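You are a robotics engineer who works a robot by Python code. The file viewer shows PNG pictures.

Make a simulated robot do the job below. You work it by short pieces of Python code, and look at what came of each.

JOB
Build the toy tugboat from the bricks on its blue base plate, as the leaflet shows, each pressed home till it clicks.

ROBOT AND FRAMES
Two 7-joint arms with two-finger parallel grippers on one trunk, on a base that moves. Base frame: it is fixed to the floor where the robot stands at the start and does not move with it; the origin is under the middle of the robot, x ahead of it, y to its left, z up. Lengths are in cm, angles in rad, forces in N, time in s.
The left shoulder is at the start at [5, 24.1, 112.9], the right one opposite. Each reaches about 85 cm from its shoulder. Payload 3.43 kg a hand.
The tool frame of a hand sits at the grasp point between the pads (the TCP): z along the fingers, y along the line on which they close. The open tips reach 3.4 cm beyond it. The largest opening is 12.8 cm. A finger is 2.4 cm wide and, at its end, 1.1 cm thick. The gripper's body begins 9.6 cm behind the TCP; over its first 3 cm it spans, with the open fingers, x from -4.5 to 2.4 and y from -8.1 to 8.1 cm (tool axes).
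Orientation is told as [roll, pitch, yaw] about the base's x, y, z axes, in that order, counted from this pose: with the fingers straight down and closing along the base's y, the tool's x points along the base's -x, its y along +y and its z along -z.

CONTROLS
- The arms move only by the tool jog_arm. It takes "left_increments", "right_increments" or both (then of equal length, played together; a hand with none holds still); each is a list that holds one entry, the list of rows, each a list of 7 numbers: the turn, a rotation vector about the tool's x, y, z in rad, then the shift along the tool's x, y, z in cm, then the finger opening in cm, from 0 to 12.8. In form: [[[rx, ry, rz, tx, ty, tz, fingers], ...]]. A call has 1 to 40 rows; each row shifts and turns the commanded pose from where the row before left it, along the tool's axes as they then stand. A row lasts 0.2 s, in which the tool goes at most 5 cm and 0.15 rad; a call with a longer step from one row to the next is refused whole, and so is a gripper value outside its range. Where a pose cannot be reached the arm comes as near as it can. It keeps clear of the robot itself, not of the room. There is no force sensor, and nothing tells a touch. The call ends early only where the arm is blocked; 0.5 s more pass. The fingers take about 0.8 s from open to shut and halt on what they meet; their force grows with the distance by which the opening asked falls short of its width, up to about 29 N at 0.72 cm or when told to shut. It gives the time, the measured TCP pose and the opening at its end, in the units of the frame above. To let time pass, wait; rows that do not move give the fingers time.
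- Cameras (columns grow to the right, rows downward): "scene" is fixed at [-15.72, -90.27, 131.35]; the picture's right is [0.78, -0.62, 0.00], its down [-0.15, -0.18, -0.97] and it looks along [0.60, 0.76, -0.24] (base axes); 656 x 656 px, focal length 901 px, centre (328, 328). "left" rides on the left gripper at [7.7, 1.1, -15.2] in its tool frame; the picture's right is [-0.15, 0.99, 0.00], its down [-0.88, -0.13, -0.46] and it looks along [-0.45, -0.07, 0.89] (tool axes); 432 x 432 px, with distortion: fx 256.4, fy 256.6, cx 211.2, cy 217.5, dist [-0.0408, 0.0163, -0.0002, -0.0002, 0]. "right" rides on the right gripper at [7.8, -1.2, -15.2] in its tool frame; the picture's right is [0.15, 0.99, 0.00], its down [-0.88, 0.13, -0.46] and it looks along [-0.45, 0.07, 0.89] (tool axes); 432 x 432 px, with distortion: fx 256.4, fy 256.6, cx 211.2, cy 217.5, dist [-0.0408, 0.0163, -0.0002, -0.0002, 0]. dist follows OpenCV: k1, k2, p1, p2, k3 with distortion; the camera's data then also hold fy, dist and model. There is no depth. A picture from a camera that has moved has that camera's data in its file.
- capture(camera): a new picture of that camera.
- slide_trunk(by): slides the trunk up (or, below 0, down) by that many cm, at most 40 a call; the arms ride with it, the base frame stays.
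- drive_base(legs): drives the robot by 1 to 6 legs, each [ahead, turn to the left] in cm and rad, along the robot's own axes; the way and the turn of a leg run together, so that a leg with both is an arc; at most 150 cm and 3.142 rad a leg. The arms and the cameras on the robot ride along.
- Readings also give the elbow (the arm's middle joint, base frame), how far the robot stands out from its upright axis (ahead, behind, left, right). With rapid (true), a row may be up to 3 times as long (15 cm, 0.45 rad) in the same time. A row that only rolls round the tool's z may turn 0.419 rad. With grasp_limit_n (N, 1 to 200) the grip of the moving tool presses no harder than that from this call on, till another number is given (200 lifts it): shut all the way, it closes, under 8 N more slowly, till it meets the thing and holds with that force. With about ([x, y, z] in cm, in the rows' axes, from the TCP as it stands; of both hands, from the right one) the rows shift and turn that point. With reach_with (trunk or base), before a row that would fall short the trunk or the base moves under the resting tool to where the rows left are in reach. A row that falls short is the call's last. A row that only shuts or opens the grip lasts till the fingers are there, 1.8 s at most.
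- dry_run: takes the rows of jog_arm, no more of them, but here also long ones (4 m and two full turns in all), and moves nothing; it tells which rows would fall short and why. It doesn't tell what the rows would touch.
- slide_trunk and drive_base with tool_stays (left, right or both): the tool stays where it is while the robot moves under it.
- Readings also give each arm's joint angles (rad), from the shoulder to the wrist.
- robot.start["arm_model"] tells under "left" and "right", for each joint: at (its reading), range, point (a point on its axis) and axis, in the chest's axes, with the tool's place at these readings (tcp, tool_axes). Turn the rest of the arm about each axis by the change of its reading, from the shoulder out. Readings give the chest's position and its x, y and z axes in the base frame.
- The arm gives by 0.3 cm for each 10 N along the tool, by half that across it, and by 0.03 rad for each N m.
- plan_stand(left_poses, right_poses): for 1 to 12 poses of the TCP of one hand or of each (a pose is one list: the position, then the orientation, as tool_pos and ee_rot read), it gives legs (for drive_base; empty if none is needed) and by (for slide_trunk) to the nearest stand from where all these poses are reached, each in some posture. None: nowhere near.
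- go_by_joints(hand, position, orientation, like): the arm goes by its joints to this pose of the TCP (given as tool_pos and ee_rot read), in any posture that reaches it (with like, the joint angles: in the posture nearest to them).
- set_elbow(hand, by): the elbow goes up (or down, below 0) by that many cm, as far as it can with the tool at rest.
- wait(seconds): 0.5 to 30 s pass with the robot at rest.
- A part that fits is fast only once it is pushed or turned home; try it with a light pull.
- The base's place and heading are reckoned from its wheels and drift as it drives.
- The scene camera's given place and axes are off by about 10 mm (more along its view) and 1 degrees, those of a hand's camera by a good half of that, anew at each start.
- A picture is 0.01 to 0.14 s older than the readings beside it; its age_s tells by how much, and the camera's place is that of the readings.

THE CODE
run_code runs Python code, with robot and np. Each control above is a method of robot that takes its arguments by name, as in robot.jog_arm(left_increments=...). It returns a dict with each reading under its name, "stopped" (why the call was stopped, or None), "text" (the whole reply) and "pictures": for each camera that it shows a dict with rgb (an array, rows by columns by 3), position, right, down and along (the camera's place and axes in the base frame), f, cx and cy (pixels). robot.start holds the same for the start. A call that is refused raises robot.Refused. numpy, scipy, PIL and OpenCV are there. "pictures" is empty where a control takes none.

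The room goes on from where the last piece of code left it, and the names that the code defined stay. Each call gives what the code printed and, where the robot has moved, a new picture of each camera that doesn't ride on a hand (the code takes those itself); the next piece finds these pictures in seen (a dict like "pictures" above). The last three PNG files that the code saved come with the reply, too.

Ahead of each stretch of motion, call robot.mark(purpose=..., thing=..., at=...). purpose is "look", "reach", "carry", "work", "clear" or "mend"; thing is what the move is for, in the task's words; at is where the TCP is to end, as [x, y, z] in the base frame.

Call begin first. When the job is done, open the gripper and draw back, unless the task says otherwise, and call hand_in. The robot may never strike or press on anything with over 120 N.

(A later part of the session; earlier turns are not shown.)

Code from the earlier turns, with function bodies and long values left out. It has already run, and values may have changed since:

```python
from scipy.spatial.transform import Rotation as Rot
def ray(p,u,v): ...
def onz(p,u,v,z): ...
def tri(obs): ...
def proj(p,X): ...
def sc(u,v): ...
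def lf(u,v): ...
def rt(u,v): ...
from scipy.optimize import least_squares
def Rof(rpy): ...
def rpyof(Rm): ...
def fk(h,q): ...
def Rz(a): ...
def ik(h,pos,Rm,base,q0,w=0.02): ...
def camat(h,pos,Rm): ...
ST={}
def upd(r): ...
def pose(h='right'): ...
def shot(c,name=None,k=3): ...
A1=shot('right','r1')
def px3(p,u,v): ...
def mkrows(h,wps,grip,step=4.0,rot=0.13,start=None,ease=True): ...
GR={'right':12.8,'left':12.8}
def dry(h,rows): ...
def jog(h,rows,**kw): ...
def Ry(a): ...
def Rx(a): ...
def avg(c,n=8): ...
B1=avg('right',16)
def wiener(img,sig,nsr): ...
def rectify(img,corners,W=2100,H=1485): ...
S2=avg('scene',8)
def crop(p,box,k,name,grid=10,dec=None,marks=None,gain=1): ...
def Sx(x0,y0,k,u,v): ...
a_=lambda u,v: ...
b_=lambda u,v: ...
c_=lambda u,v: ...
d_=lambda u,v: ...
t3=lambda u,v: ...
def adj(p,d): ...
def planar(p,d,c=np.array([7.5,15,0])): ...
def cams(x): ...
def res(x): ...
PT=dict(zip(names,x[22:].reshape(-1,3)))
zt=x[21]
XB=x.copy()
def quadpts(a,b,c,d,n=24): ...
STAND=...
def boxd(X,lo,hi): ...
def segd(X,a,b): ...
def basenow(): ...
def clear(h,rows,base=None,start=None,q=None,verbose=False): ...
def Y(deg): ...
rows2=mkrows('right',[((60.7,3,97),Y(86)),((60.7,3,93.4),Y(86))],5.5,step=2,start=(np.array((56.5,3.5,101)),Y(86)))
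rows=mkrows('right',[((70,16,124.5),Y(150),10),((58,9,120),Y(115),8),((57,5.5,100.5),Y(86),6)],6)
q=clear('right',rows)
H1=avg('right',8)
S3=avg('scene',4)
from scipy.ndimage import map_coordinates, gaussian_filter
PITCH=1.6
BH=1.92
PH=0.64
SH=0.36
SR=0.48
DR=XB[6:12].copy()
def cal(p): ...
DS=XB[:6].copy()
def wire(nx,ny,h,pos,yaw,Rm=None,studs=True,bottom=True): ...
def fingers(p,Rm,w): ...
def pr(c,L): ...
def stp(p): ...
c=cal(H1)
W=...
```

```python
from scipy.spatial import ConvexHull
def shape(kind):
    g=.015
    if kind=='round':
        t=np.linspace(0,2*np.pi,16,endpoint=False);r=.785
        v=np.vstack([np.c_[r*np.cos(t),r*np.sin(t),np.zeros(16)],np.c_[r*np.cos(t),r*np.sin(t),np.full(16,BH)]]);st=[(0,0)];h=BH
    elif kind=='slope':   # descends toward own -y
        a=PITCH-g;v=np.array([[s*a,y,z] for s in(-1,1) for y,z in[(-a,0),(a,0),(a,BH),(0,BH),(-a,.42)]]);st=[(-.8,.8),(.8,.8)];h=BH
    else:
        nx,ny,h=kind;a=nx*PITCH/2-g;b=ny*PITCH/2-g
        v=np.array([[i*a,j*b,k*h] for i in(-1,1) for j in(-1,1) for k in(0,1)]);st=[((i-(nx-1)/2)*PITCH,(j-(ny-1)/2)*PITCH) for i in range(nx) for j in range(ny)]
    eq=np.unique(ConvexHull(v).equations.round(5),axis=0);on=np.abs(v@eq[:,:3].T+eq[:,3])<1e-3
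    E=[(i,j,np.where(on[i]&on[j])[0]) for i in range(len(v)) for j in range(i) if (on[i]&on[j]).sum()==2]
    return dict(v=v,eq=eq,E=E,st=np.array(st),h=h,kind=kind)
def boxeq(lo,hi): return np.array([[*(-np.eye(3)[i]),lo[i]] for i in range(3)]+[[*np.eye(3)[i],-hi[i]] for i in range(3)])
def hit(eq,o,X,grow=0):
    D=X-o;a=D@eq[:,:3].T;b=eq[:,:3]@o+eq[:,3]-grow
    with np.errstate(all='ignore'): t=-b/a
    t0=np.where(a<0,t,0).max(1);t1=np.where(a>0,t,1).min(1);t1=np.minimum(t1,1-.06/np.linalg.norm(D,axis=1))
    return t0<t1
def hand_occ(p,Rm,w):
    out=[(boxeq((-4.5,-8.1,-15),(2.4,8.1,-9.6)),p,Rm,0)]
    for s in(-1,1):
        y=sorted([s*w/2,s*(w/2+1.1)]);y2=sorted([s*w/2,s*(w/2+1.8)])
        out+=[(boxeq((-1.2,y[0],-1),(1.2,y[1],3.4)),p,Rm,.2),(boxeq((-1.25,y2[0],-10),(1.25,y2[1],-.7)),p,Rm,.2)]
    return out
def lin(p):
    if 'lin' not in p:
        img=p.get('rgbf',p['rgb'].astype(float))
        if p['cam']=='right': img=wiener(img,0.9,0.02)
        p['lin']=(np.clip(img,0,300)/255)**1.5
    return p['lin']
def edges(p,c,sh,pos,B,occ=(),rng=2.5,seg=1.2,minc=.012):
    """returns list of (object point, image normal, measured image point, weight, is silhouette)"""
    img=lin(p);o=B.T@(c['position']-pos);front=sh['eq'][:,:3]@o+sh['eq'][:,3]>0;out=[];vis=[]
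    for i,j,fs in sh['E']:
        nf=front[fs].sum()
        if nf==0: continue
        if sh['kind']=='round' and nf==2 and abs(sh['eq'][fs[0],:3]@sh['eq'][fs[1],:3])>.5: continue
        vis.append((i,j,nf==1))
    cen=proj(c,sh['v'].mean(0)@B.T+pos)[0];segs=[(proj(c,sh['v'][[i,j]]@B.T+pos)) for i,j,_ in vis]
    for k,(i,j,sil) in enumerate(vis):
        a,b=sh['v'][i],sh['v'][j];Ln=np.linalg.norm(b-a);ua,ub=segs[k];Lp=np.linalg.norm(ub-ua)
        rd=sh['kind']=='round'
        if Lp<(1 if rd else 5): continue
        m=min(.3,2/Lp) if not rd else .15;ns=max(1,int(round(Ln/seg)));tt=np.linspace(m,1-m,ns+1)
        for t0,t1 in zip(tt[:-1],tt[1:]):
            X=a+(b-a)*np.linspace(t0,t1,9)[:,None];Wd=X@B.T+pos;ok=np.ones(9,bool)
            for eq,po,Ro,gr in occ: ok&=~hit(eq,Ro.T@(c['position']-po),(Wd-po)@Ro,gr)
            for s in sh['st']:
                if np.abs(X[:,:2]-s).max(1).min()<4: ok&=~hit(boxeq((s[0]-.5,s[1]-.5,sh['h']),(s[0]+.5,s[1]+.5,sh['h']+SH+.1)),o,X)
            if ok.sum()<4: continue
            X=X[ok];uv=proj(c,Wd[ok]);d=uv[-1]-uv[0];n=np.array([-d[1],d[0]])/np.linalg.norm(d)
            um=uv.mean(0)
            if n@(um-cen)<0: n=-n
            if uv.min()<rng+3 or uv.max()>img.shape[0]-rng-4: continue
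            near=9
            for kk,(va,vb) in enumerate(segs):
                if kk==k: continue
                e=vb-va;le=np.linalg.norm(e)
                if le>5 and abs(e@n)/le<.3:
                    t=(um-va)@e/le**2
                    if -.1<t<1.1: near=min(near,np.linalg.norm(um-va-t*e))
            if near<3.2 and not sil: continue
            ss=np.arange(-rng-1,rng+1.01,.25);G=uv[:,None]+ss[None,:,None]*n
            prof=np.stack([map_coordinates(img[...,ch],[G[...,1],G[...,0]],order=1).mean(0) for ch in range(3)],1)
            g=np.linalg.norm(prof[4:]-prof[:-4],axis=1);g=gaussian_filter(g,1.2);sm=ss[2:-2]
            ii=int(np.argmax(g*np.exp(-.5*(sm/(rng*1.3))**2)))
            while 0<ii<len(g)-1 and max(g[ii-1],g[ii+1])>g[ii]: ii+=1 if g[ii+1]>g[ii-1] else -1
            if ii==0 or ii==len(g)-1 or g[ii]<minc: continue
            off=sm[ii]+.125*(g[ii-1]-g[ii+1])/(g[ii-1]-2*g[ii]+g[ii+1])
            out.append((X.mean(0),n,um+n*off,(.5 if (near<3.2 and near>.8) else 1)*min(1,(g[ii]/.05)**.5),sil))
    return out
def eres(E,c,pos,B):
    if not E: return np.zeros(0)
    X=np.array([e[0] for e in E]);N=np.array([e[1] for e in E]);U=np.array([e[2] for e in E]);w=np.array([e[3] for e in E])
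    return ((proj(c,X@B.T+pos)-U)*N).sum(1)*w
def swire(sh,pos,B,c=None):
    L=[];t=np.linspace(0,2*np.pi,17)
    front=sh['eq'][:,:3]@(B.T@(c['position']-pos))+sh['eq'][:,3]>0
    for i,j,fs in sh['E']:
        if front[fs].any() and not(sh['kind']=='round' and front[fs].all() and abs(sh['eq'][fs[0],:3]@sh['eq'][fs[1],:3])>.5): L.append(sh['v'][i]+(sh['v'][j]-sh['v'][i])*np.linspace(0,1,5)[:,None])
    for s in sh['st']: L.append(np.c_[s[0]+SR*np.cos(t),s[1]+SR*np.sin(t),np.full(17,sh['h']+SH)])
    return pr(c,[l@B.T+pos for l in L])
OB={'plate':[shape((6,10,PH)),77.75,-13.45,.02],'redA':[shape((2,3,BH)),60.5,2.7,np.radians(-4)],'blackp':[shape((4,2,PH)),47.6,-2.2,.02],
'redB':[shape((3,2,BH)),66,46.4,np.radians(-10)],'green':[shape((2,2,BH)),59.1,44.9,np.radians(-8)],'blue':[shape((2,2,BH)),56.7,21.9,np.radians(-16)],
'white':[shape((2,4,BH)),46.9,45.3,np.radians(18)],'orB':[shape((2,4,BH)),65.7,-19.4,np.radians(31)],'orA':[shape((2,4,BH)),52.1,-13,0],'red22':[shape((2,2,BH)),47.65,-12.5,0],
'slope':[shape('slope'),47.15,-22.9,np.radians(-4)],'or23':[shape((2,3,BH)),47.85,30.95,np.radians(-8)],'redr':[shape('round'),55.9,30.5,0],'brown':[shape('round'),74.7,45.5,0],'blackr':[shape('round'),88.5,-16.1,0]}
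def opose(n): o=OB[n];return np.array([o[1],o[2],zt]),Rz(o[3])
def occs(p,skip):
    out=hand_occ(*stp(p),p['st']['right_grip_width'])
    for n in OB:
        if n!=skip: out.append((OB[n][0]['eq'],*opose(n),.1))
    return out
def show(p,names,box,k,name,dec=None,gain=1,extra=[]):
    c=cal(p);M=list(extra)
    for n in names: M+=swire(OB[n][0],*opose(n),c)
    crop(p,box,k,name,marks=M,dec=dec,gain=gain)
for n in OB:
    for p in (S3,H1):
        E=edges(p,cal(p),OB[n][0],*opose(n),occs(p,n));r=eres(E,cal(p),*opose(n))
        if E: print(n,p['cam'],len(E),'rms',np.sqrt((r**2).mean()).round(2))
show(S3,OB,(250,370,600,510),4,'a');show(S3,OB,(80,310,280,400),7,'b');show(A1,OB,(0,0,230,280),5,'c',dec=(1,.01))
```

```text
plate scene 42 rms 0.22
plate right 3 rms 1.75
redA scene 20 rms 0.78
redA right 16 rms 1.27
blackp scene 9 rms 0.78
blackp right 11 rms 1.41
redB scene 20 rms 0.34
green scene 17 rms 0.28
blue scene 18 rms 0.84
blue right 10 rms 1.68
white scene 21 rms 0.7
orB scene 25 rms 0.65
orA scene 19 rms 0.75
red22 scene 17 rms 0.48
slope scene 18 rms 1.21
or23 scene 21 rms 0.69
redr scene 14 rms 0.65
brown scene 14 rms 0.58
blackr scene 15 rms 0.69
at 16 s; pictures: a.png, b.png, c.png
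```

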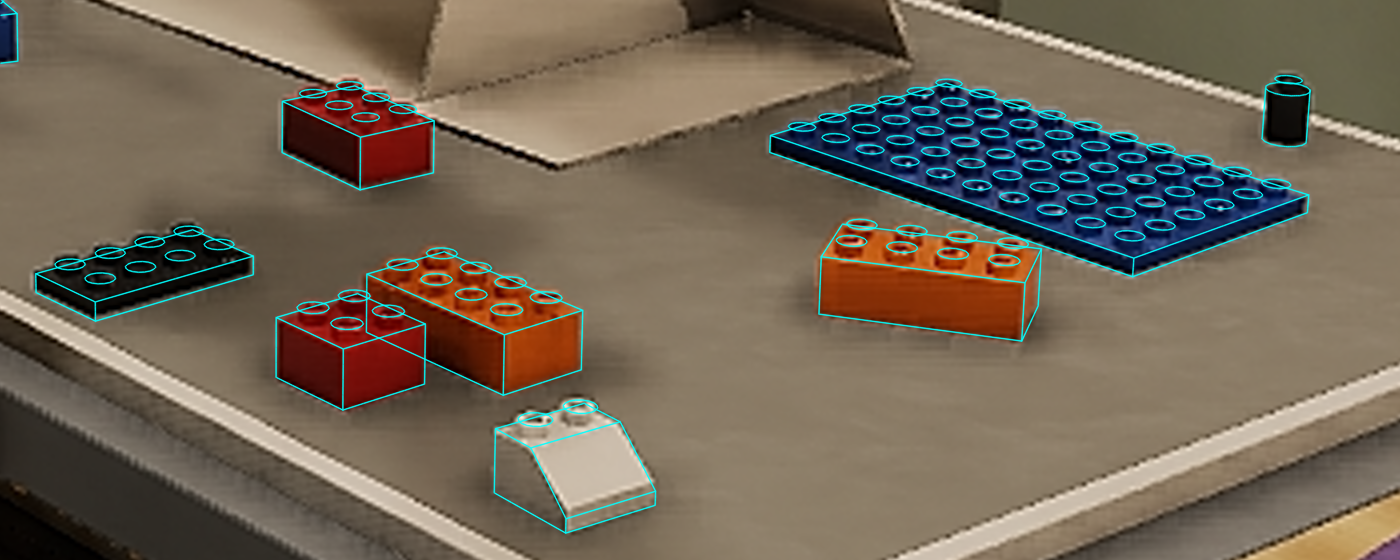

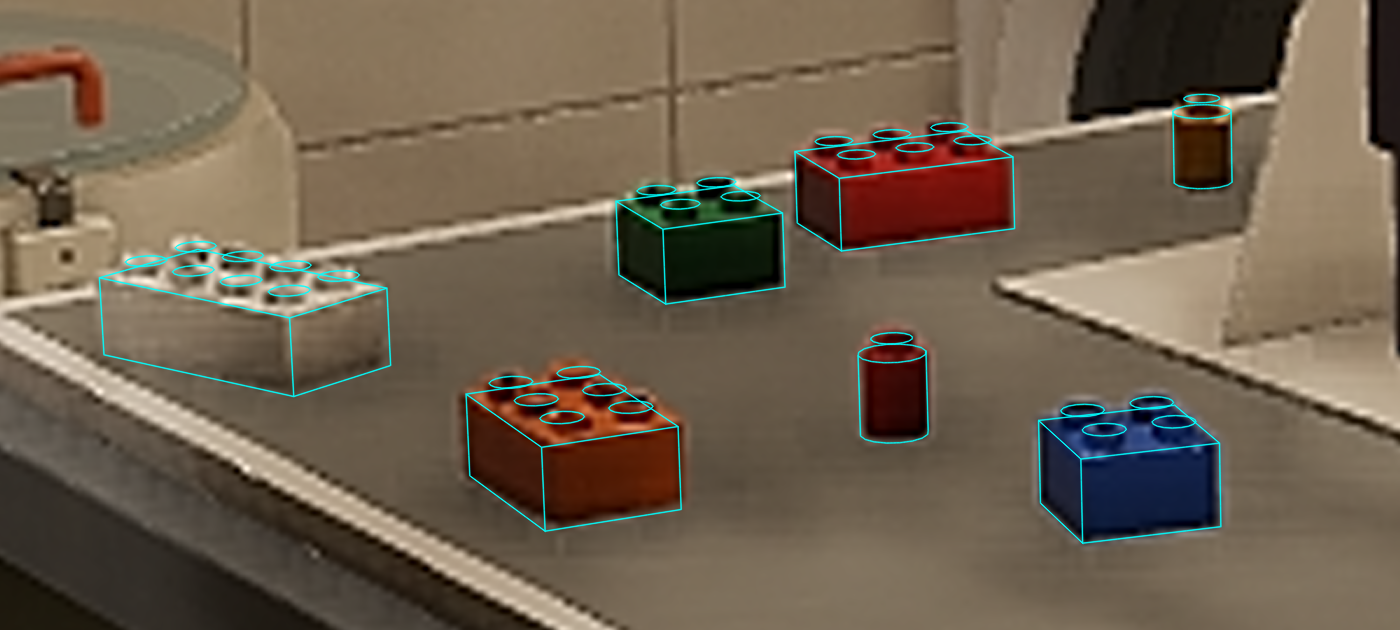

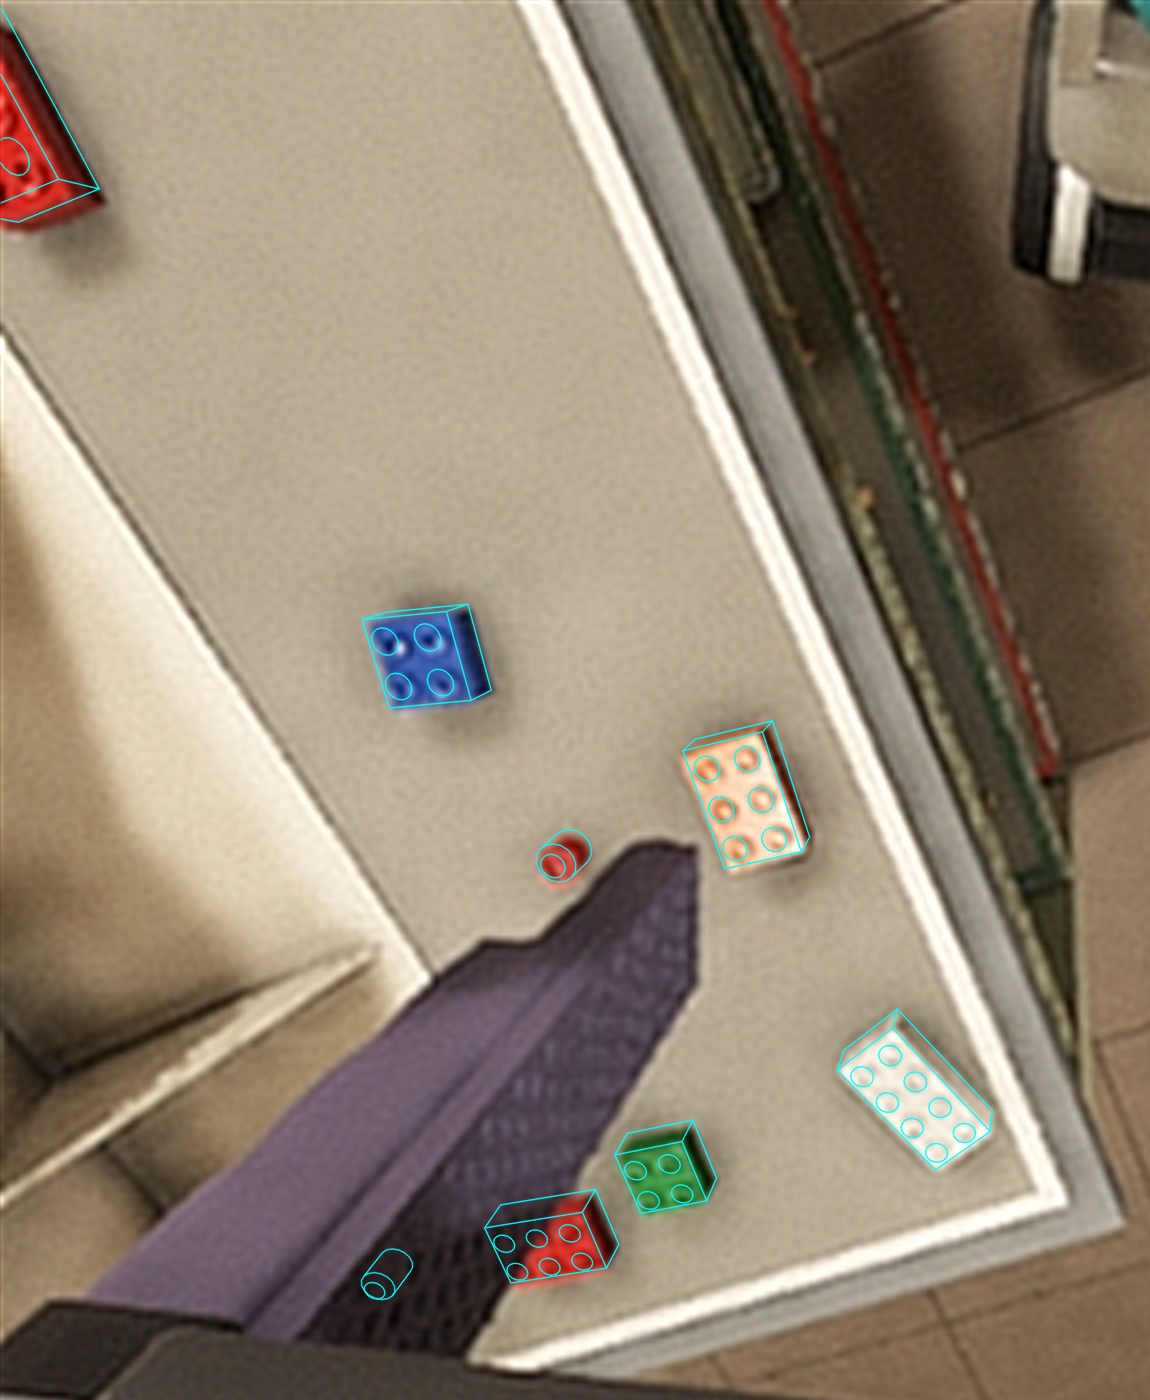

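```python
s3=lambda u,v:(250+u/9,330+v/9); h5=lambda u,v:(130+u/5,60+v/5)
PTOBS={'topL':[(S2,a_(160,398)),(B1,t3(80,725))],'topR':[(S2,a_(863,494)),(B1,t3(1243,745))],'botR':[(S2,a_(1112,1136)),(B1,t3(1102,119))],
'baseFR':[(S2,a_(757,1245)),(H1,(411/3,225/3))],'supR':[(S2,a_(621,1178)),(H1,(400/3,494/3))],'supL':[(S2,a_(218,1037)),(A1,t3(224,570))],'trayFL':[(S2,c_(135,328)),(A1,t3(642,724))]}
# finger points (tool frame, pixel, picture)
FO=[((1.15,-6.4,3.4),t3(420,510),B1),((-1.15,-6.4,3.4),t3(422,590),B1),((1.15,6.4,3.4),t3(915,577),B1),((-1.15,6.4,3.4),t3(893,652),B1),
((1.15,3.015,3.4),h5(666,628),H1),((-1.15,3.015,3.4),h5(633,752),H1),((1.15,-3.015,3.4),h5(268,575),H1),
((1.15,3.015,3.4),s3(402,302),S3),((1.15,-3.015,3.4),s3(735,238),S3),((-1.15,-3.015,3.4),s3(648,208),S3),((0,-6.7,3.4),a_(526,371),S2),((0,6.95,3.4),a_(729,389),S2)]
def ba(views,names,iters=3,extra=None,rngs=(3,2.5,2)):
    global DS,DR,zt
    hv=[p for p,_ in views if p['cam']=='right'];pn=list(PTOBS)
    x=np.r_[DS,DR,zt,np.zeros(6*len(hv)),np.concatenate([OB[n][1:] for n in names]),np.concatenate([PT[n] for n in pn])]
    no=13+6*len(hv)
    def cam(p,x):
        if p['cam']=='scene': return adj(p,x[:6])
        c=adj(p,x[6:12]);k=[i for i,q in enumerate(hv) if q is p]
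        return adj(c,x[13+6*k[0]:19+6*k[0]]) if k else c
    for it in range(iters):
        ED=[]
        for p,ns in views:
            for n in ns: ED.append((p,n,edges(p,cam(p,x),OB[n][0],*opose(n),occs(p,n),rng=rngs[it])))
        def f(x):
            r=[];cs={id(p):cam(p,x) for p,_ in views};O=x[no:no+3*len(names)].reshape(-1,3);X=x[no+3*len(names):].reshape(-1,3)
            for p,n,E in ED:
                o=O[names.index(n)];r.append(eres(E,cs[id(p)],np.array([o[0],o[1],x[12]]),Rz(o[2]))/.6)
            for n,o in zip(names,O): r.append((o-OB[n][1:])/[2,2,.3])
            for n,Xn in zip(pn,X):
                for p,uv in PTOBS[n]: r.append((proj(cam(p,x),Xn)[0]-uv)/.7)
            for Xt,uv,p in FO:
                pp,Rm=stp(p);r.append((proj(adj(p,x[:6] if p['cam']=='scene' else x[6:12]),pp+Rm@Xt)[0]-uv)/.7)
            r.append(x[:6]/[1,1,2,.015,.015,.015]);r.append(x[6:12]/[.5,.5,.5,.01,.01,.01]);r.append(x[13:no]/np.tile([.06]*3+[.0015]*3,len(hv)))
            return np.concatenate(r)
        s=least_squares(f,x,loss='soft_l1',x_scale='jac',max_nfev=25);x=s.x
        DS,DR,zt=x[:6].copy(),x[6:12].copy(),x[12]
        for i,n in enumerate(names): OB[n][1:]=list(x[no+3*i:no+3*i+3])
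        for i,n in enumerate(pn): PT[n]=x[no+3*len(names)+3*i:][:3].copy()
    with np.printoptions(precision=4): print('rms',np.sqrt((s.fun**2).mean()),'DS',DS,'DR',DR,'zt',zt);print(x[13:no].reshape(-1,6))
    for Xt,uv,p in FO:
        pp,Rm=stp(p);print((proj(cal(p),pp+Rm@Xt)[0]-uv).round(1),end='')
    print()
    for n in names: print(n,np.round(OB[n][1:3],2),round(np.degrees(OB[n][3]),1),[(p['cam'][0],len(E),round(float(np.sqrt((eres(E,cam(p,x),*opose(n))**2).mean())),2)) for p,m,E in ED if m==n and E])
VIEWS=[(S3,list(OB)),(H1,['redA','blackp','plate']),(A1,['blue','or23','white','green','redr','redB']),(B1,['plate'])]
ba(VIEWS,list(OB))
show(H1,OB,(0,0,390,200),3.5,'a',dec=(1,.01),extra=pr(cal(H1),fingers(*stp(H1),6.03)));show(B1,OB,(350,40,432,200),6,'b',dec=(1,.01))
```

```text
rms 0.7888812369567394 DS [-1.5791  0.7299 -1.9207 -0.0031  0.0171 -0.0053] DR [-0.9563  0.1118 -0.1577 -0.0095  0.0016  0.0057] zt 89.06622016950277
[[ 0.0009  0.0551 -0.0259 -0.0005 -0.0001  0.0003]
 [ 0.0209  0.0145 -0.0318 -0.      0.0008 -0.001 ]
 [-0.0015 -0.0206 -0.0102 -0.     -0.0001  0.0004]]
[ 1.7 -2. ][ 0.4 -0.8][ 0.1 -1.6][-1.1 -1. ][-2.2  2.3][-2.   3.5][0.5 2.5][ 0.6 -0.9][-0.7 -0.6][-0.3 -0.9][ 0.5 -0.1][-0.9  0.4]
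plate [ 77.89 -13.76] 1.3 [('s', 42, 0.17), ('r', 3, 0.18), ('r', 16, 0.65)]
redA [60.56  2.59] -5.6 [('s', 20, 0.51), ('r', 16, 0.25)]
blackp [47.39 -2.4 ] 1.2 [('s', 15, 0.23), ('r', 15, 0.24)]
redB [66.03 46.24] -7.2 [('s', 20, 0.24), ('r', 7, 0.27)]
green [59.08 44.76] -7.5 [('s', 18, 0.2), ('r', 15, 0.38)]
blue [56.6  21.69] -16.1 [('s', 18, 0.77), ('r', 17, 0.27)]
white [46.78 45.26] 17.1 [('s', 21, 0.48), ('r', 14, 0.3)]
orB [ 65.47 -19.83] 32.7 [('s', 24, 0.33)]
orA [ 51.7  -13.35] 2.9 [('s', 18, 0.54)]
red22 [ 47.28 -13.02] -0.8 [('s', 18, 0.53)]
slope [ 46.97 -23.04] -1.6 [('s', 19, 0.85)]
or23 [47.8  30.85] -3.1 [('s', 20, 0.19), ('r', 9, 0.35)]
redr [55.91 30.31] 18.0 [('s', 17, 0.41), ('r', 26, 0.39)]
brown [74.74 45.15] -4.3 [('s', 14, 0.36)]
blackr [ 89.06 -16.35] 4.6 [('s', 14, 0.63)]
at 16 s; pictures: a.png, b.png
```

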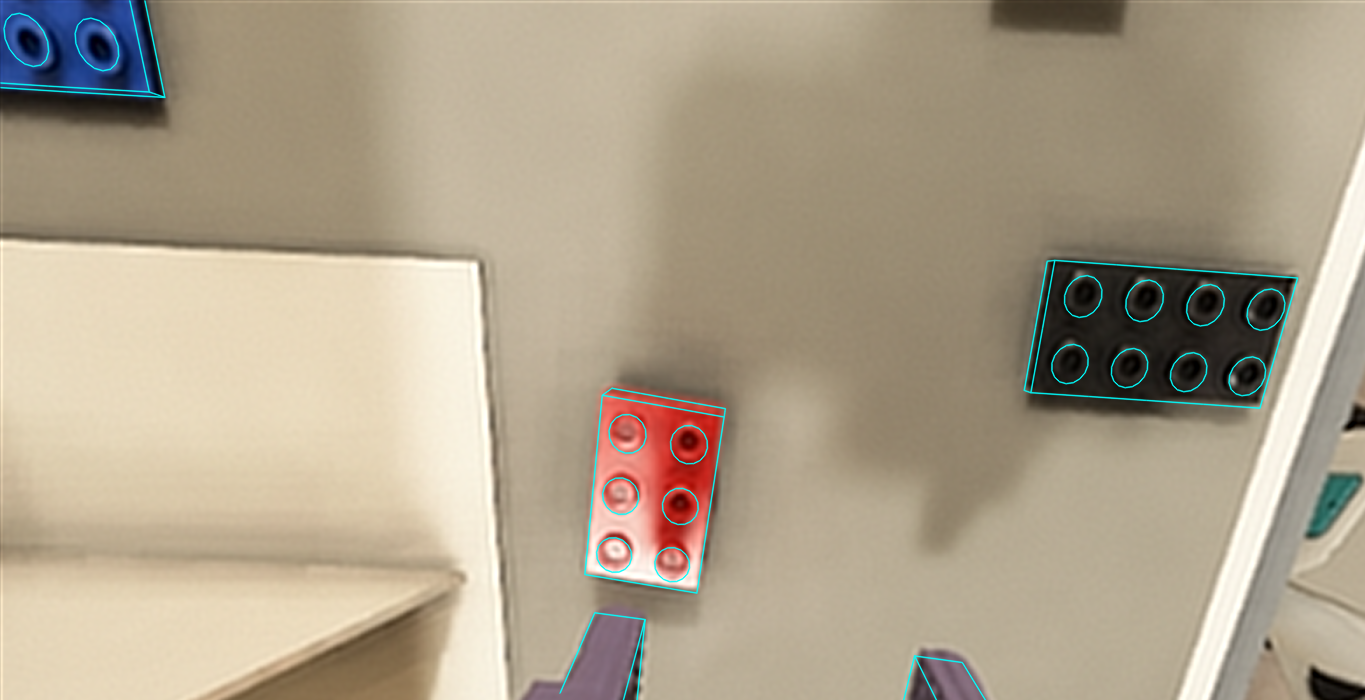

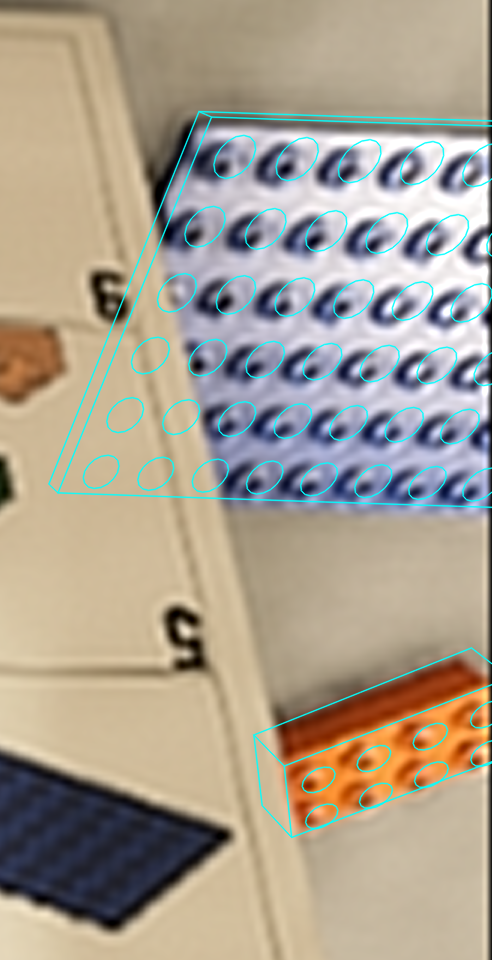

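```python
def go(wps,grip,step=4.0,rot=.13,check=True,start=None,**kw):
    rows=mkrows('right',wps,grip,step=step,rot=rot,start=start)
    if check:
        for i in range(0,1): 
            t=dry('right',rows[:40])
            if 'every row' not in t: print(t);raise RuntimeError('out of reach')
    r=jog('right',rows,**kw)
    p,Rm=pose();print('   err',(p-np.array(wps[-1][0])).round(2),(Rot.from_matrix(Rm@wps[-1][1].T).as_rotvec()*1000).round(0),'mrad')
    return r
o=OB['redA'];Rg=Y(90+np.degrees(o[3]))
robot.mark(purpose='reach',thing='red 2x3 brick',at=[o[1],o[2],93.2])
go([((o[1],o[2],97),Rg,5.6,2.5),((o[1],o[2],93.2),Rg,5.6,1.5)],5.6)
H2=avg('right',6);S4=avg('scene',4)
show(H2,OB,(130,90,330,270),6,'a',dec=(1,.01),extra=pr(cal(H2),fingers(*pose(),ST['right_grip_width'])))
show(S4,OB,(295,350,385,430),12,'b',extra=pr(cal(S4),fingers(*pose(),ST['right_grip_width'])),gain=1.3)
```

```text
t 17.7 [60.33, 2.65, 93.23] [0.003, -0.007, 1.478] grip 5.61 elb [45.97, -18.4, 132.81] q [0.998, 2.271, -1.566, 2.251, -1.548, 1.0, 2.704]
   err [-0.23  0.06  0.03] [7. 2. 4.] mrad
at 18 s; pictures: scene, a.png, b.png
```

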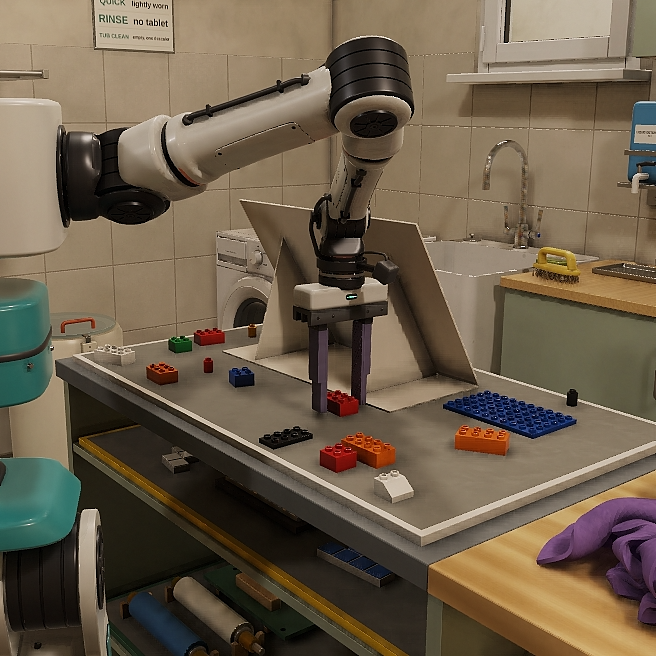

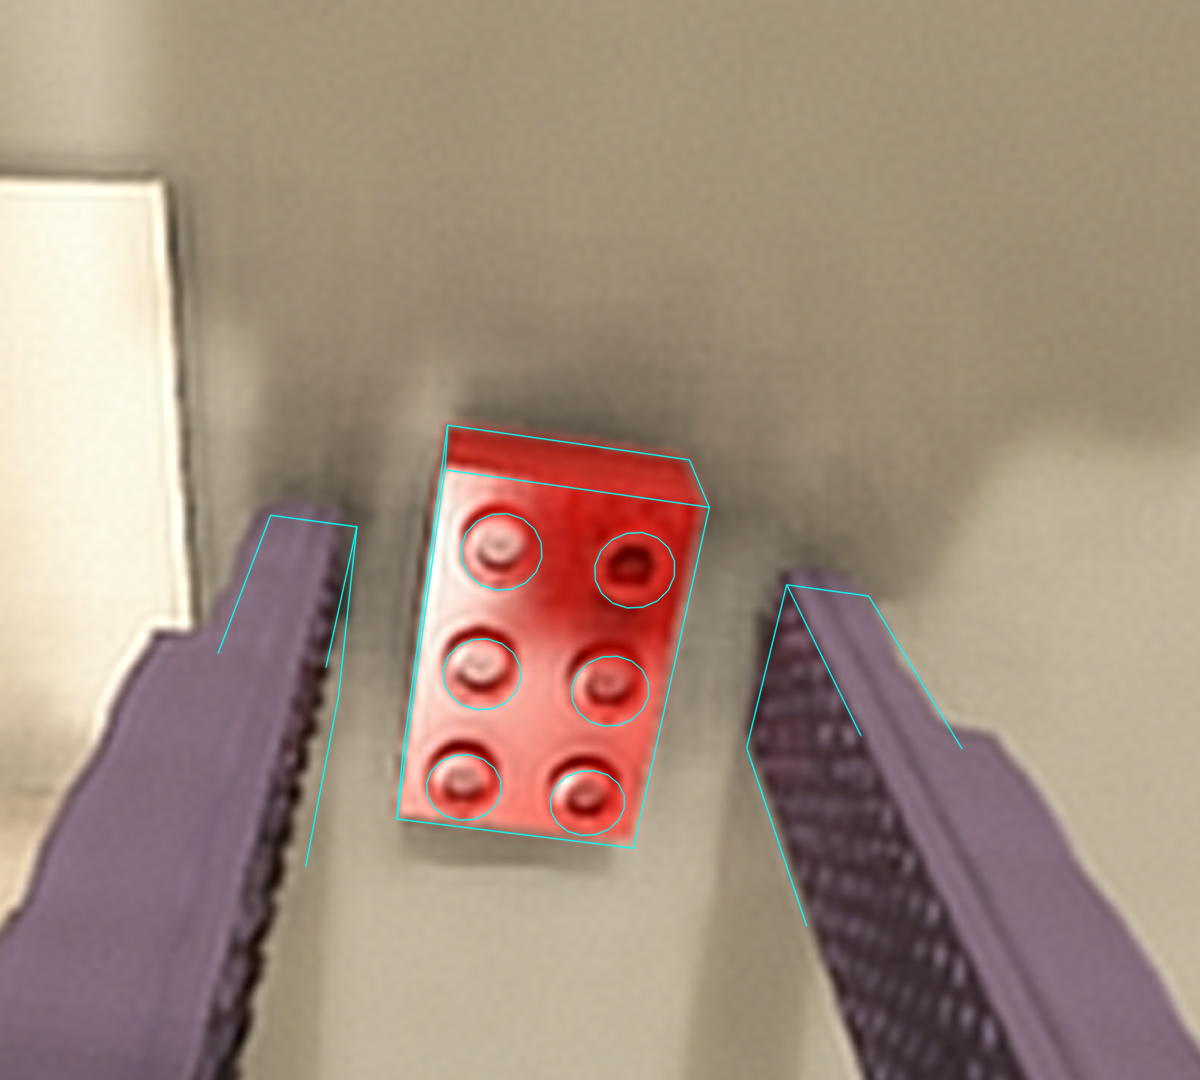

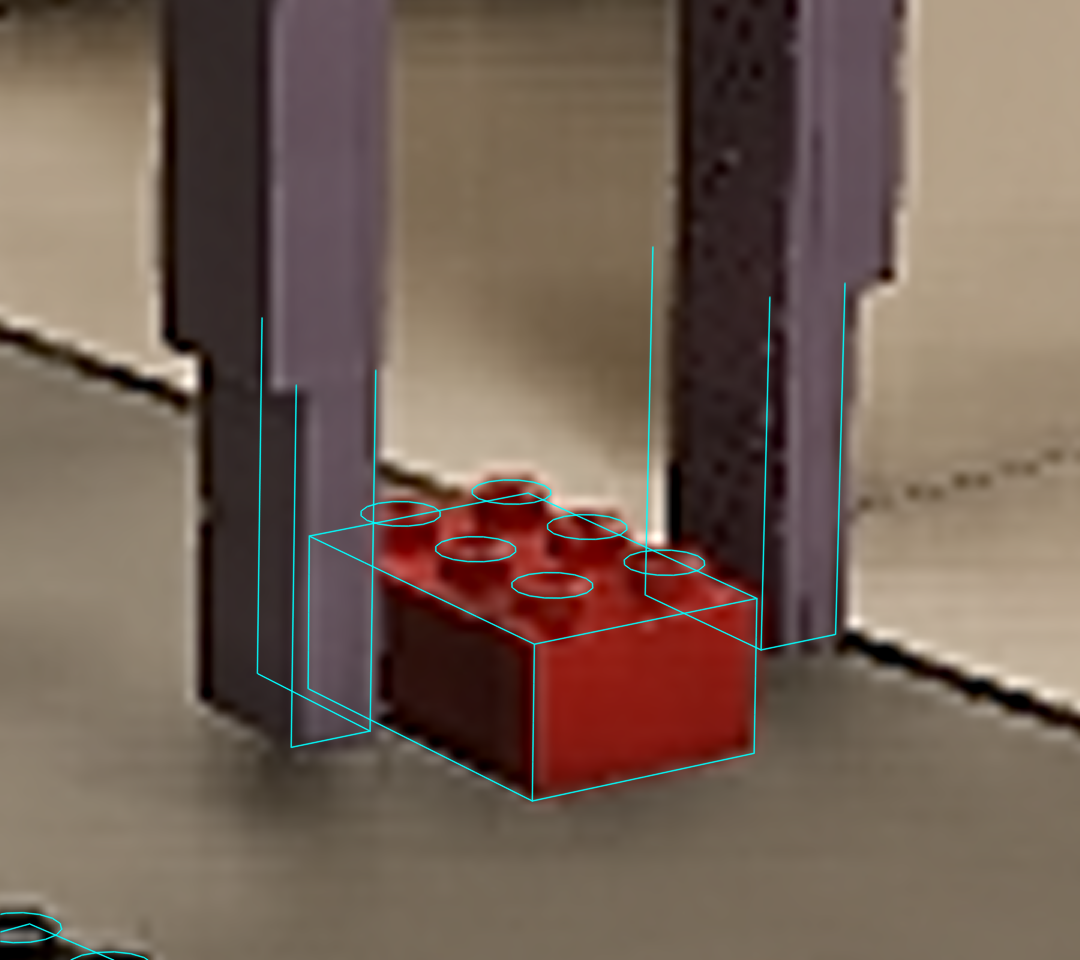

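```python
def grip(w,**kw): return jog('right',[[0,0,0,0,0,0,w]],**kw)
grip(0)
H3=avg('right',6);S5=avg('scene',4)
show(H3,OB,(130,90,330,270),6,'a',dec=(1,.01),extra=pr(cal(H3),fingers(*pose(),ST['right_grip_width'])))
def cell(u,v,layer_z):
    o=OB['plate'];return np.array([o[1],o[2],zt+PH+layer_z])+Rz(o[3])@np.array([(v-2.5)*PITCH,-(u-4.5)*PITCH,0])
tgt=cell(3,2.5,0);print(tgt)
wps=[((60,2,97),Y(85),0,2),((62,-8,99),Y(88)),((70,-12,98.5),Y(90)),((tgt[0],tgt[1],96.2),Y(91.3),0,2.5)]
rows=mkrows('right',wps,0);print(len(rows),dry('right',rows));clear('right',rows,verbose=True)
```

```text
t 18.7 [60.44, 2.57, 93.26] [0.004, -0.006, 1.477] grip 3.06 elb [46.19, -18.25, 132.85] q [0.998, 2.269, -1.562, 2.25, -1.548, 1.002, 2.705]
[ 77.84 -11.37  89.71]
11 every row is in reach
[[ 5.93  2.57  5.35  4.91  4.98 -0.  ]
 [ 6.57  2.7   5.29  5.02  5.7  -0.  ]
 [ 7.9   2.1   5.06  4.85  6.05 -0.  ]
 [ 9.7   1.21  6.23  4.46  6.19 -0.  ]
 [ 9.78  1.66  8.56  5.05  6.04 -0.74]
 [ 9.31  3.67 10.11  4.83  6.59 -0.  ]
 [ 8.97  5.07 11.52  5.06  6.63 -0.  ]
 [ 8.67  5.23 11.69  5.25  6.69 -0.  ]
 [ 8.61  5.22 11.71  5.49  7.   -0.  ]
 [ 8.46  5.09 11.63  5.79  7.15 -0.  ]
 [ 8.13  4.77 11.4   5.93  6.91 -0.  ]]
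clear fingers,body,cam,wrist,forearm,-ikerr [ 5.93  1.21  5.06  4.46  4.98 -0.74] at [0 3 2 3 0 4] q_end [ 1.38  2.1  -1.64  1.35 -1.43  1.37  1.85]
at 19 s; pictures: scene, a.png
```

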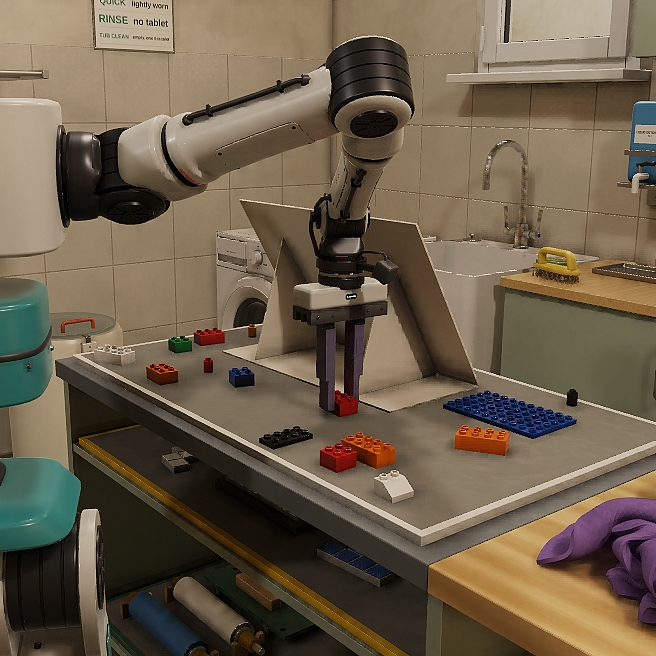

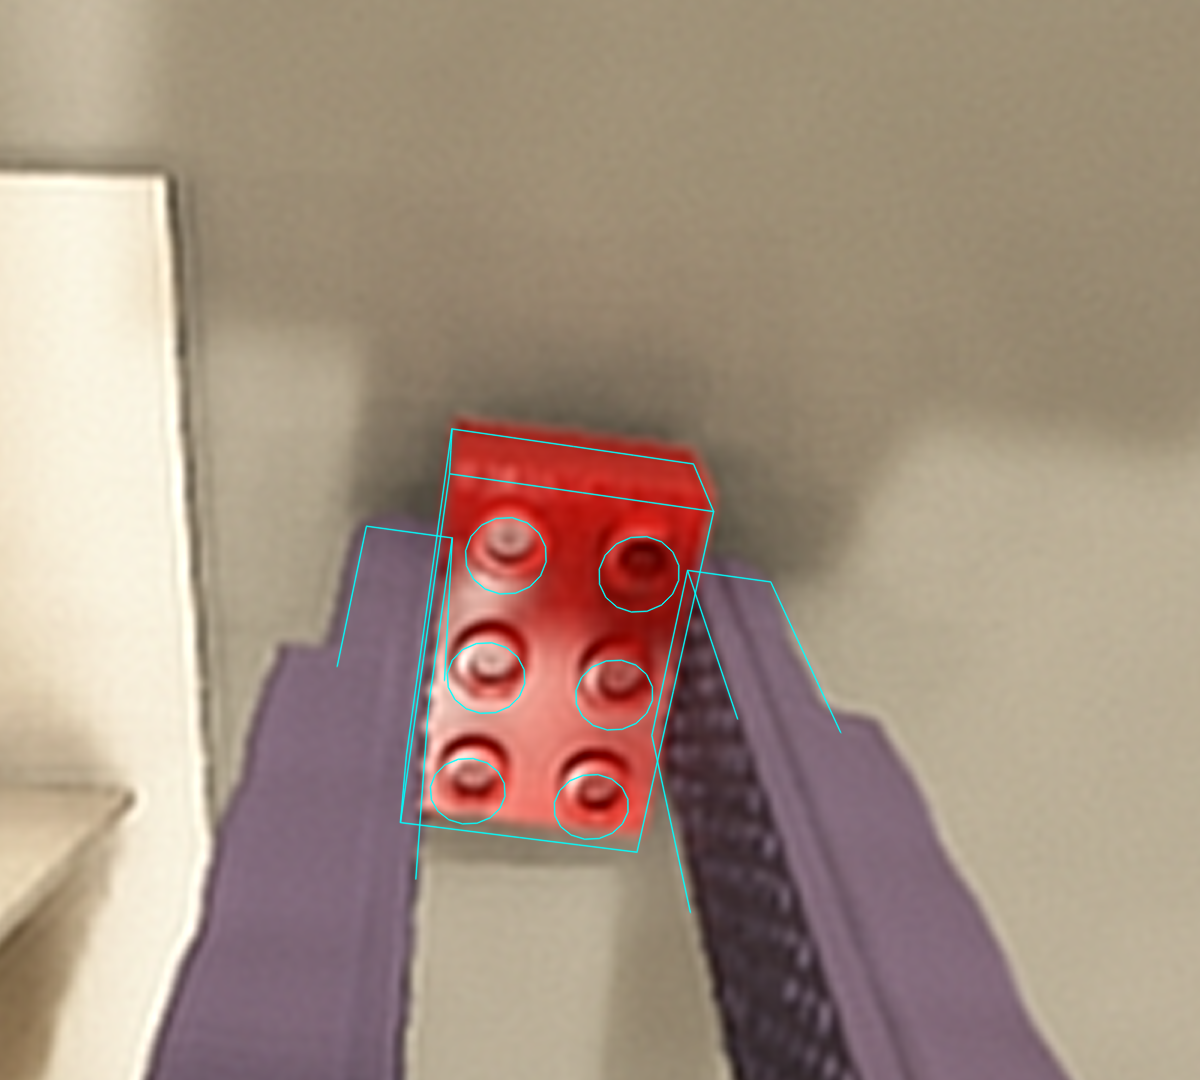

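```python
wps=[((59.6,1.5,96.3),Y(85),0,2),((60,-9,97.5),Y(88)),((69,-12.5,97.5),Y(90)),((tgt[0],tgt[1],95.3),Y(91.3),0,2.5)]
rows=mkrows('right',wps,0);clear('right',rows)
robot.mark(purpose='carry',thing='red 2x3 brick',at=[tgt[0],tgt[1],93.9])
go(wps,0)
H4=avg('right',6);S6=avg('scene',4)
show(H4,['plate'],(100,50,340,270),5,'a',dec=(1,.01))
show(S6,['plate'],(435,350,585,445),9,'b',gain=1.3)
```

```text
clear fingers,body,cam,wrist,forearm,-ikerr [ 6.27  2.83  5.63  5.19  4.42 -1.15] at [ 0  0  0  0 10  3] q_end [-0.79  2.25 -1.33  1.35  0.77  0.95  0.71]
t 21.3 [60.16, -7.88, 97.44] [0.003, 0.006, 1.535] grip 3.06 elb [43.44, -9.65, 145.75] q [0.375, 2.56, -1.569, 2.154, -0.791, 0.553, 1.815]
   err [-17.68   3.49   2.14] [ -6.   3. -58.] mrad
at 21 s; pictures: scene, a.png, b.png
```

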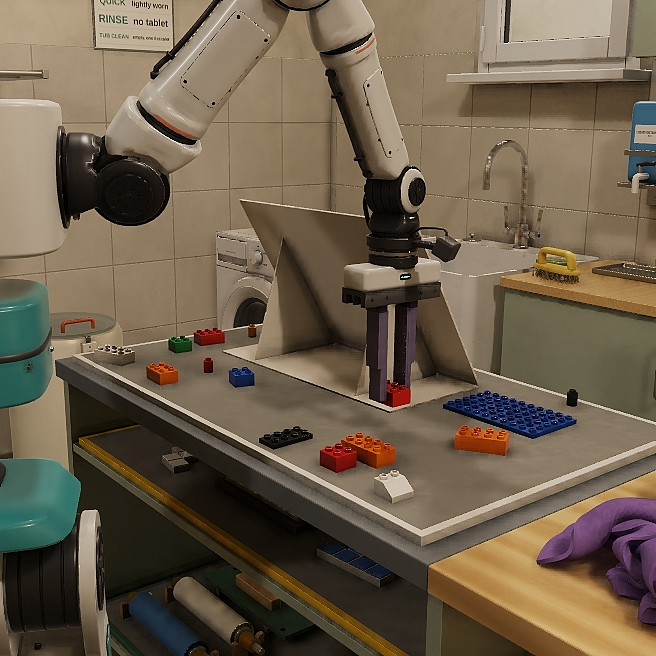

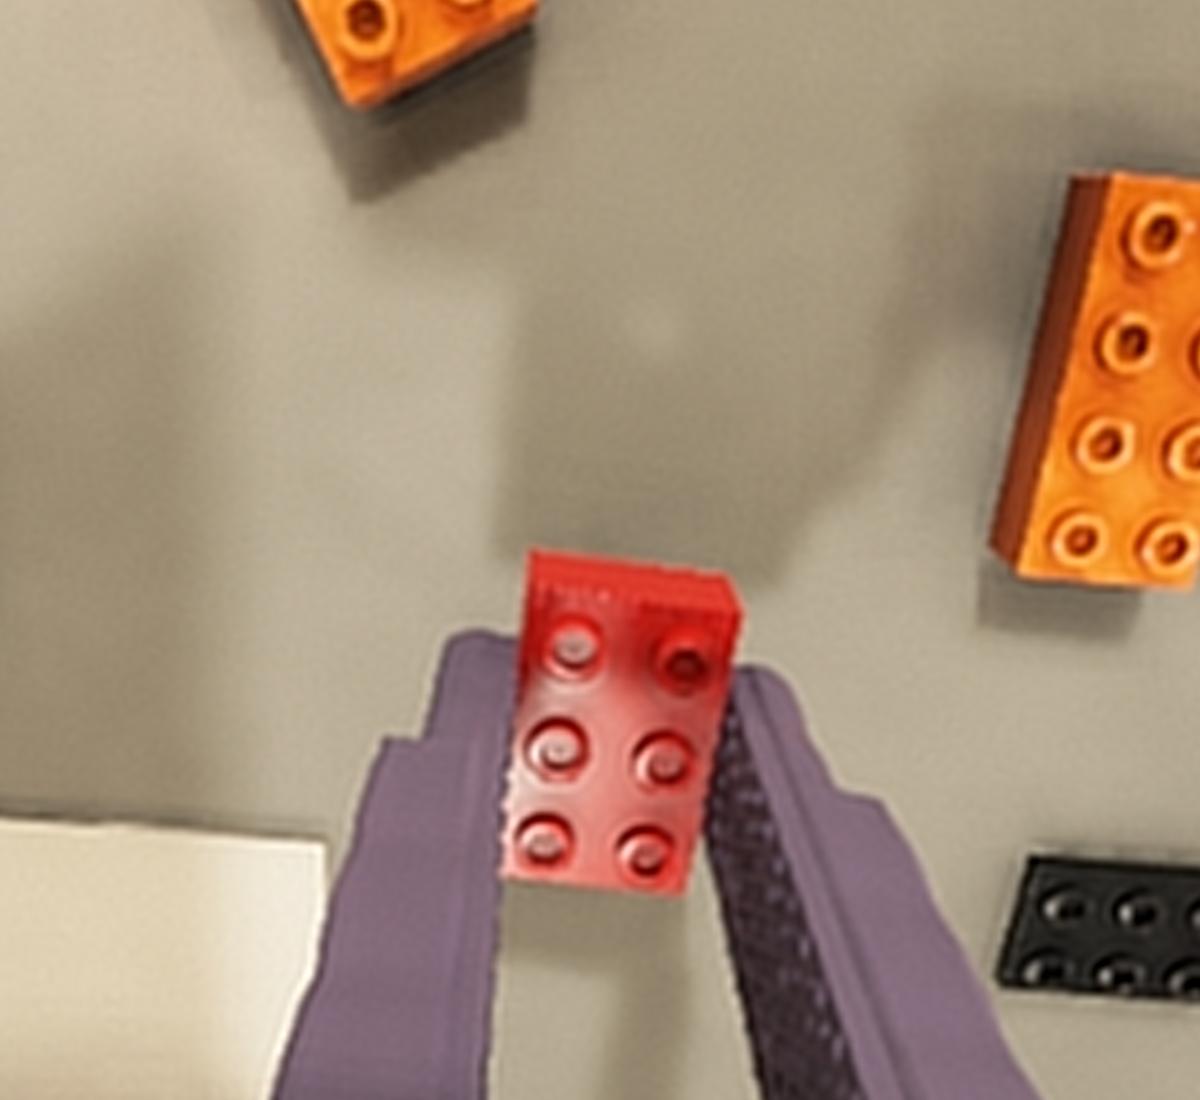

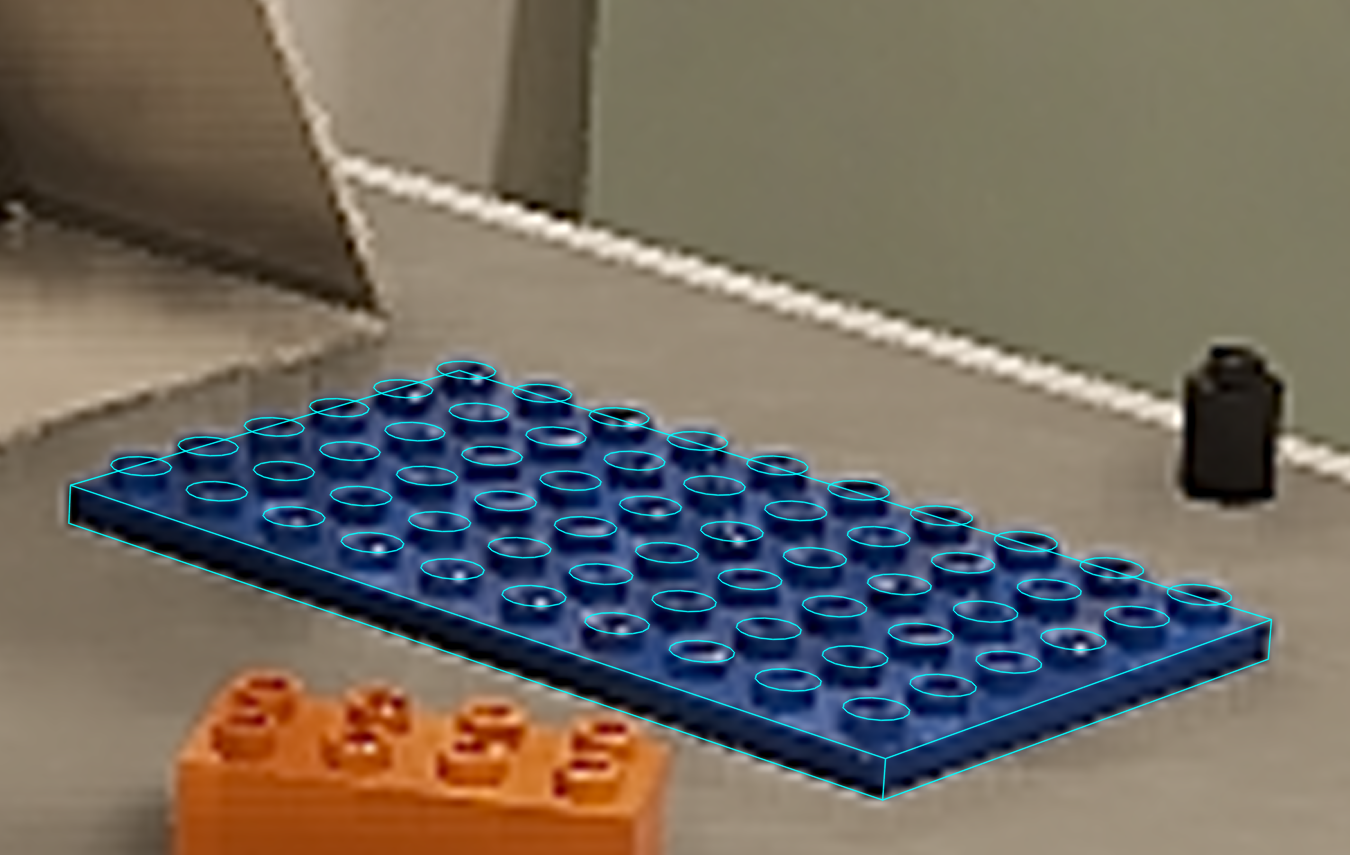

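```python
print({k:v for k,v in ST.items()})
wps=[((68,-12.5,97.5),Y(90)),((tgt[0],tgt[1],95.3),Y(91.3),0,2.5)]
rows=mkrows('right',wps,0);print(len(rows),dry('right',rows));clear('right',rows,verbose=True)
def jog(h,rows,**kw):
    for i in range(0,len(rows),40):
        r=upd(robot.jog_arm(**{h+'_increments':[rows[i:i+40]]},**kw))
        GR[h]=rows[i:i+40][-1][6]
        ex=[l for l in r['text'].split('\n') if l.split(':')[0] not in robot.start]
        if r['stopped'] or ex: print('NOTE',r['stopped'],ex)
        if r['stopped']: break
    print('t',ST['time_s'],ST[h+'_tool_pos'],ST[h+'_ee_rot'],'grip',ST[h+'_grip_width'],'elb',ST[h+'_elbow'],'q',ST[h+'_joint angles'])
    return r
```

```text
{'stopped': None, 'time_s': 21.3, 'left_tool_pos': [15.01, 51.08, 129.42], 'left_ee_rot': [-0.002, -0.001, 1.064], 'left_grip_width': 12.8, 'left_joint angles': [2.201, 0.499, -1.367, 1.63, 2.208, -1.991, 1.33], 'left_elbow': [-11.4, 56.55, 139.64], 'right_tool_pos': [60.16, -7.88, 97.44], 'right_ee_rot': [0.003, 0.006, 1.535], 'right_grip_width': 3.06, 'right_joint angles': [0.375, 2.56, -1.569, 2.154, -0.791, 0.553, 1.815], 'right_elbow': [43.44, -9.65, 145.75], 'trunk travel left (down, up)': [-40.0, 0.1], 'robot x, y, heading': [7.52, 14.73, 1.067], 'stands out': [39.9, 28.0, 43.8, 63.4], 'chest position': [7.94, 14.48, 122.75], 'chest axes': [[0.4838, 0.8752, 0.0001], [-0.8752, 0.4838, 0.0], [0.0, -0.0001, 1.0]], 'arm_model': {'left': {'at': [2.20034, 0.49951, -1.36589, 1.63049, 2.20749, -1.99125, 1.33081], 'range': [[-1.15192, 2.96706], [-0.40143, 2.56563], [-2.56563, 2.56563], [0.03491, 2.51327], [-2.86234, 2.86234], [-2.00713, 2.00713], [-3.00197, 3.00197]], 'point': [[5.0, 17.67, 0.0], [5.0, 24.11, 0.0], [11.6, 28.57, 4.81], [27.52, 37.25, 16.9], [31.04, 29.59, 21.91],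 [35.46, 11.51, 30.26], [35.46, 11.5, 24.76]], 'axis': [[0.0, -1.0, 0.0], [-0.5887, 0.0, 0.8083], [-0.7096, -0.479, -0.5168], [0.6552, -0.1787, -0.734], [-0.2165, 0.8865, -0.409], [-0.9715, -0.2371, 0.0005], [0.0002, 0.001, 1.0]], 'slides': [False, False, False, False, False, False, False], 'tcp': [35.45, 11.48, 6.66], 'tool_axes': [[-1.0, 0.0006, 0.0002], [0.0006, 1.0, -0.001], [-0.0002, -0.001, -1.0]]}, 'right': {'at': [-0.25499, 2.48814, 1.05453, 2.0745, -0.53494, 1.53868, -2.02511], 'range': [[-1.15192, 2.96706], [-0.40143, 2.56563], [-2.56563, 2.56563], [0.03491, 2.51327], [-2.86234, 2.86234], [-2.00713, 2.00713], [-3.00197, 3.00197]], 'point': [[5.0, -17.68, 0.0], [5.0, -24.12, 0.0], [6.86, -29.77, 7.15], [12.43, -41.58, 24.59], [17.58, -33.36, 26.0], [26.53, -15.03, 25.35], [26.52, -15.03, 19.85]], 'axis': [[0.0, -1.0, 0.0], [-0.9677, 0.0, 0.2522], [0.2002, -0.608, 0.7683], [-0.7658, 0.392, 0.5098], [0.4385, 0.8982, -0.0319], [-0.8986, 0.4387, 0.0003], [-0.0002, 0.0003, -1.0]], 'slides': [False, False, False, False, False, False, False], 'tcp': [26.52, -15.03, 1.75], 'tool_axes': [[-1.0, -0.0002, 0.0002], [-0.0002, 1.0, 0.0003], [-0.0002, 0.0003, -1.0]]}}, "right joints allow a turn about the tool's z of": [1.396, -5.061], 'right hand out of reach, approached as far as the arm can': 'row 5 (row 5: joint 2 at its end (1 is at the shoulder); short by 1.7 cm and 0.017 rad)'}
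7 every row is in reach
[[10.69  3.8  10.28  5.6   6.48 -0.  ]
 [10.36  5.48 11.9   5.84  6.71 -0.  ]
 [ 9.65  5.74 12.18  5.69  6.57 -0.  ]
 [ 9.18  5.72 12.16  5.71  6.59 -0.  ]
 [ 8.99  5.61 12.08  5.76  6.87 -0.  ]
 [ 8.68  5.32 11.84  5.83  6.93 -0.  ]
 [ 8.13  4.78 11.36  5.74  6.62 -0.  ]]
clear fingers,body,cam,wrist,forearm,-ikerr [ 8.13  3.8  10.28  5.6   6.48 -0.  ] at [6 0 0 0 0 0] q_end [ 0.46  2.11 -1.45  1.35 -0.73  0.94  1.61]
at 21 s; pictures: scene
```

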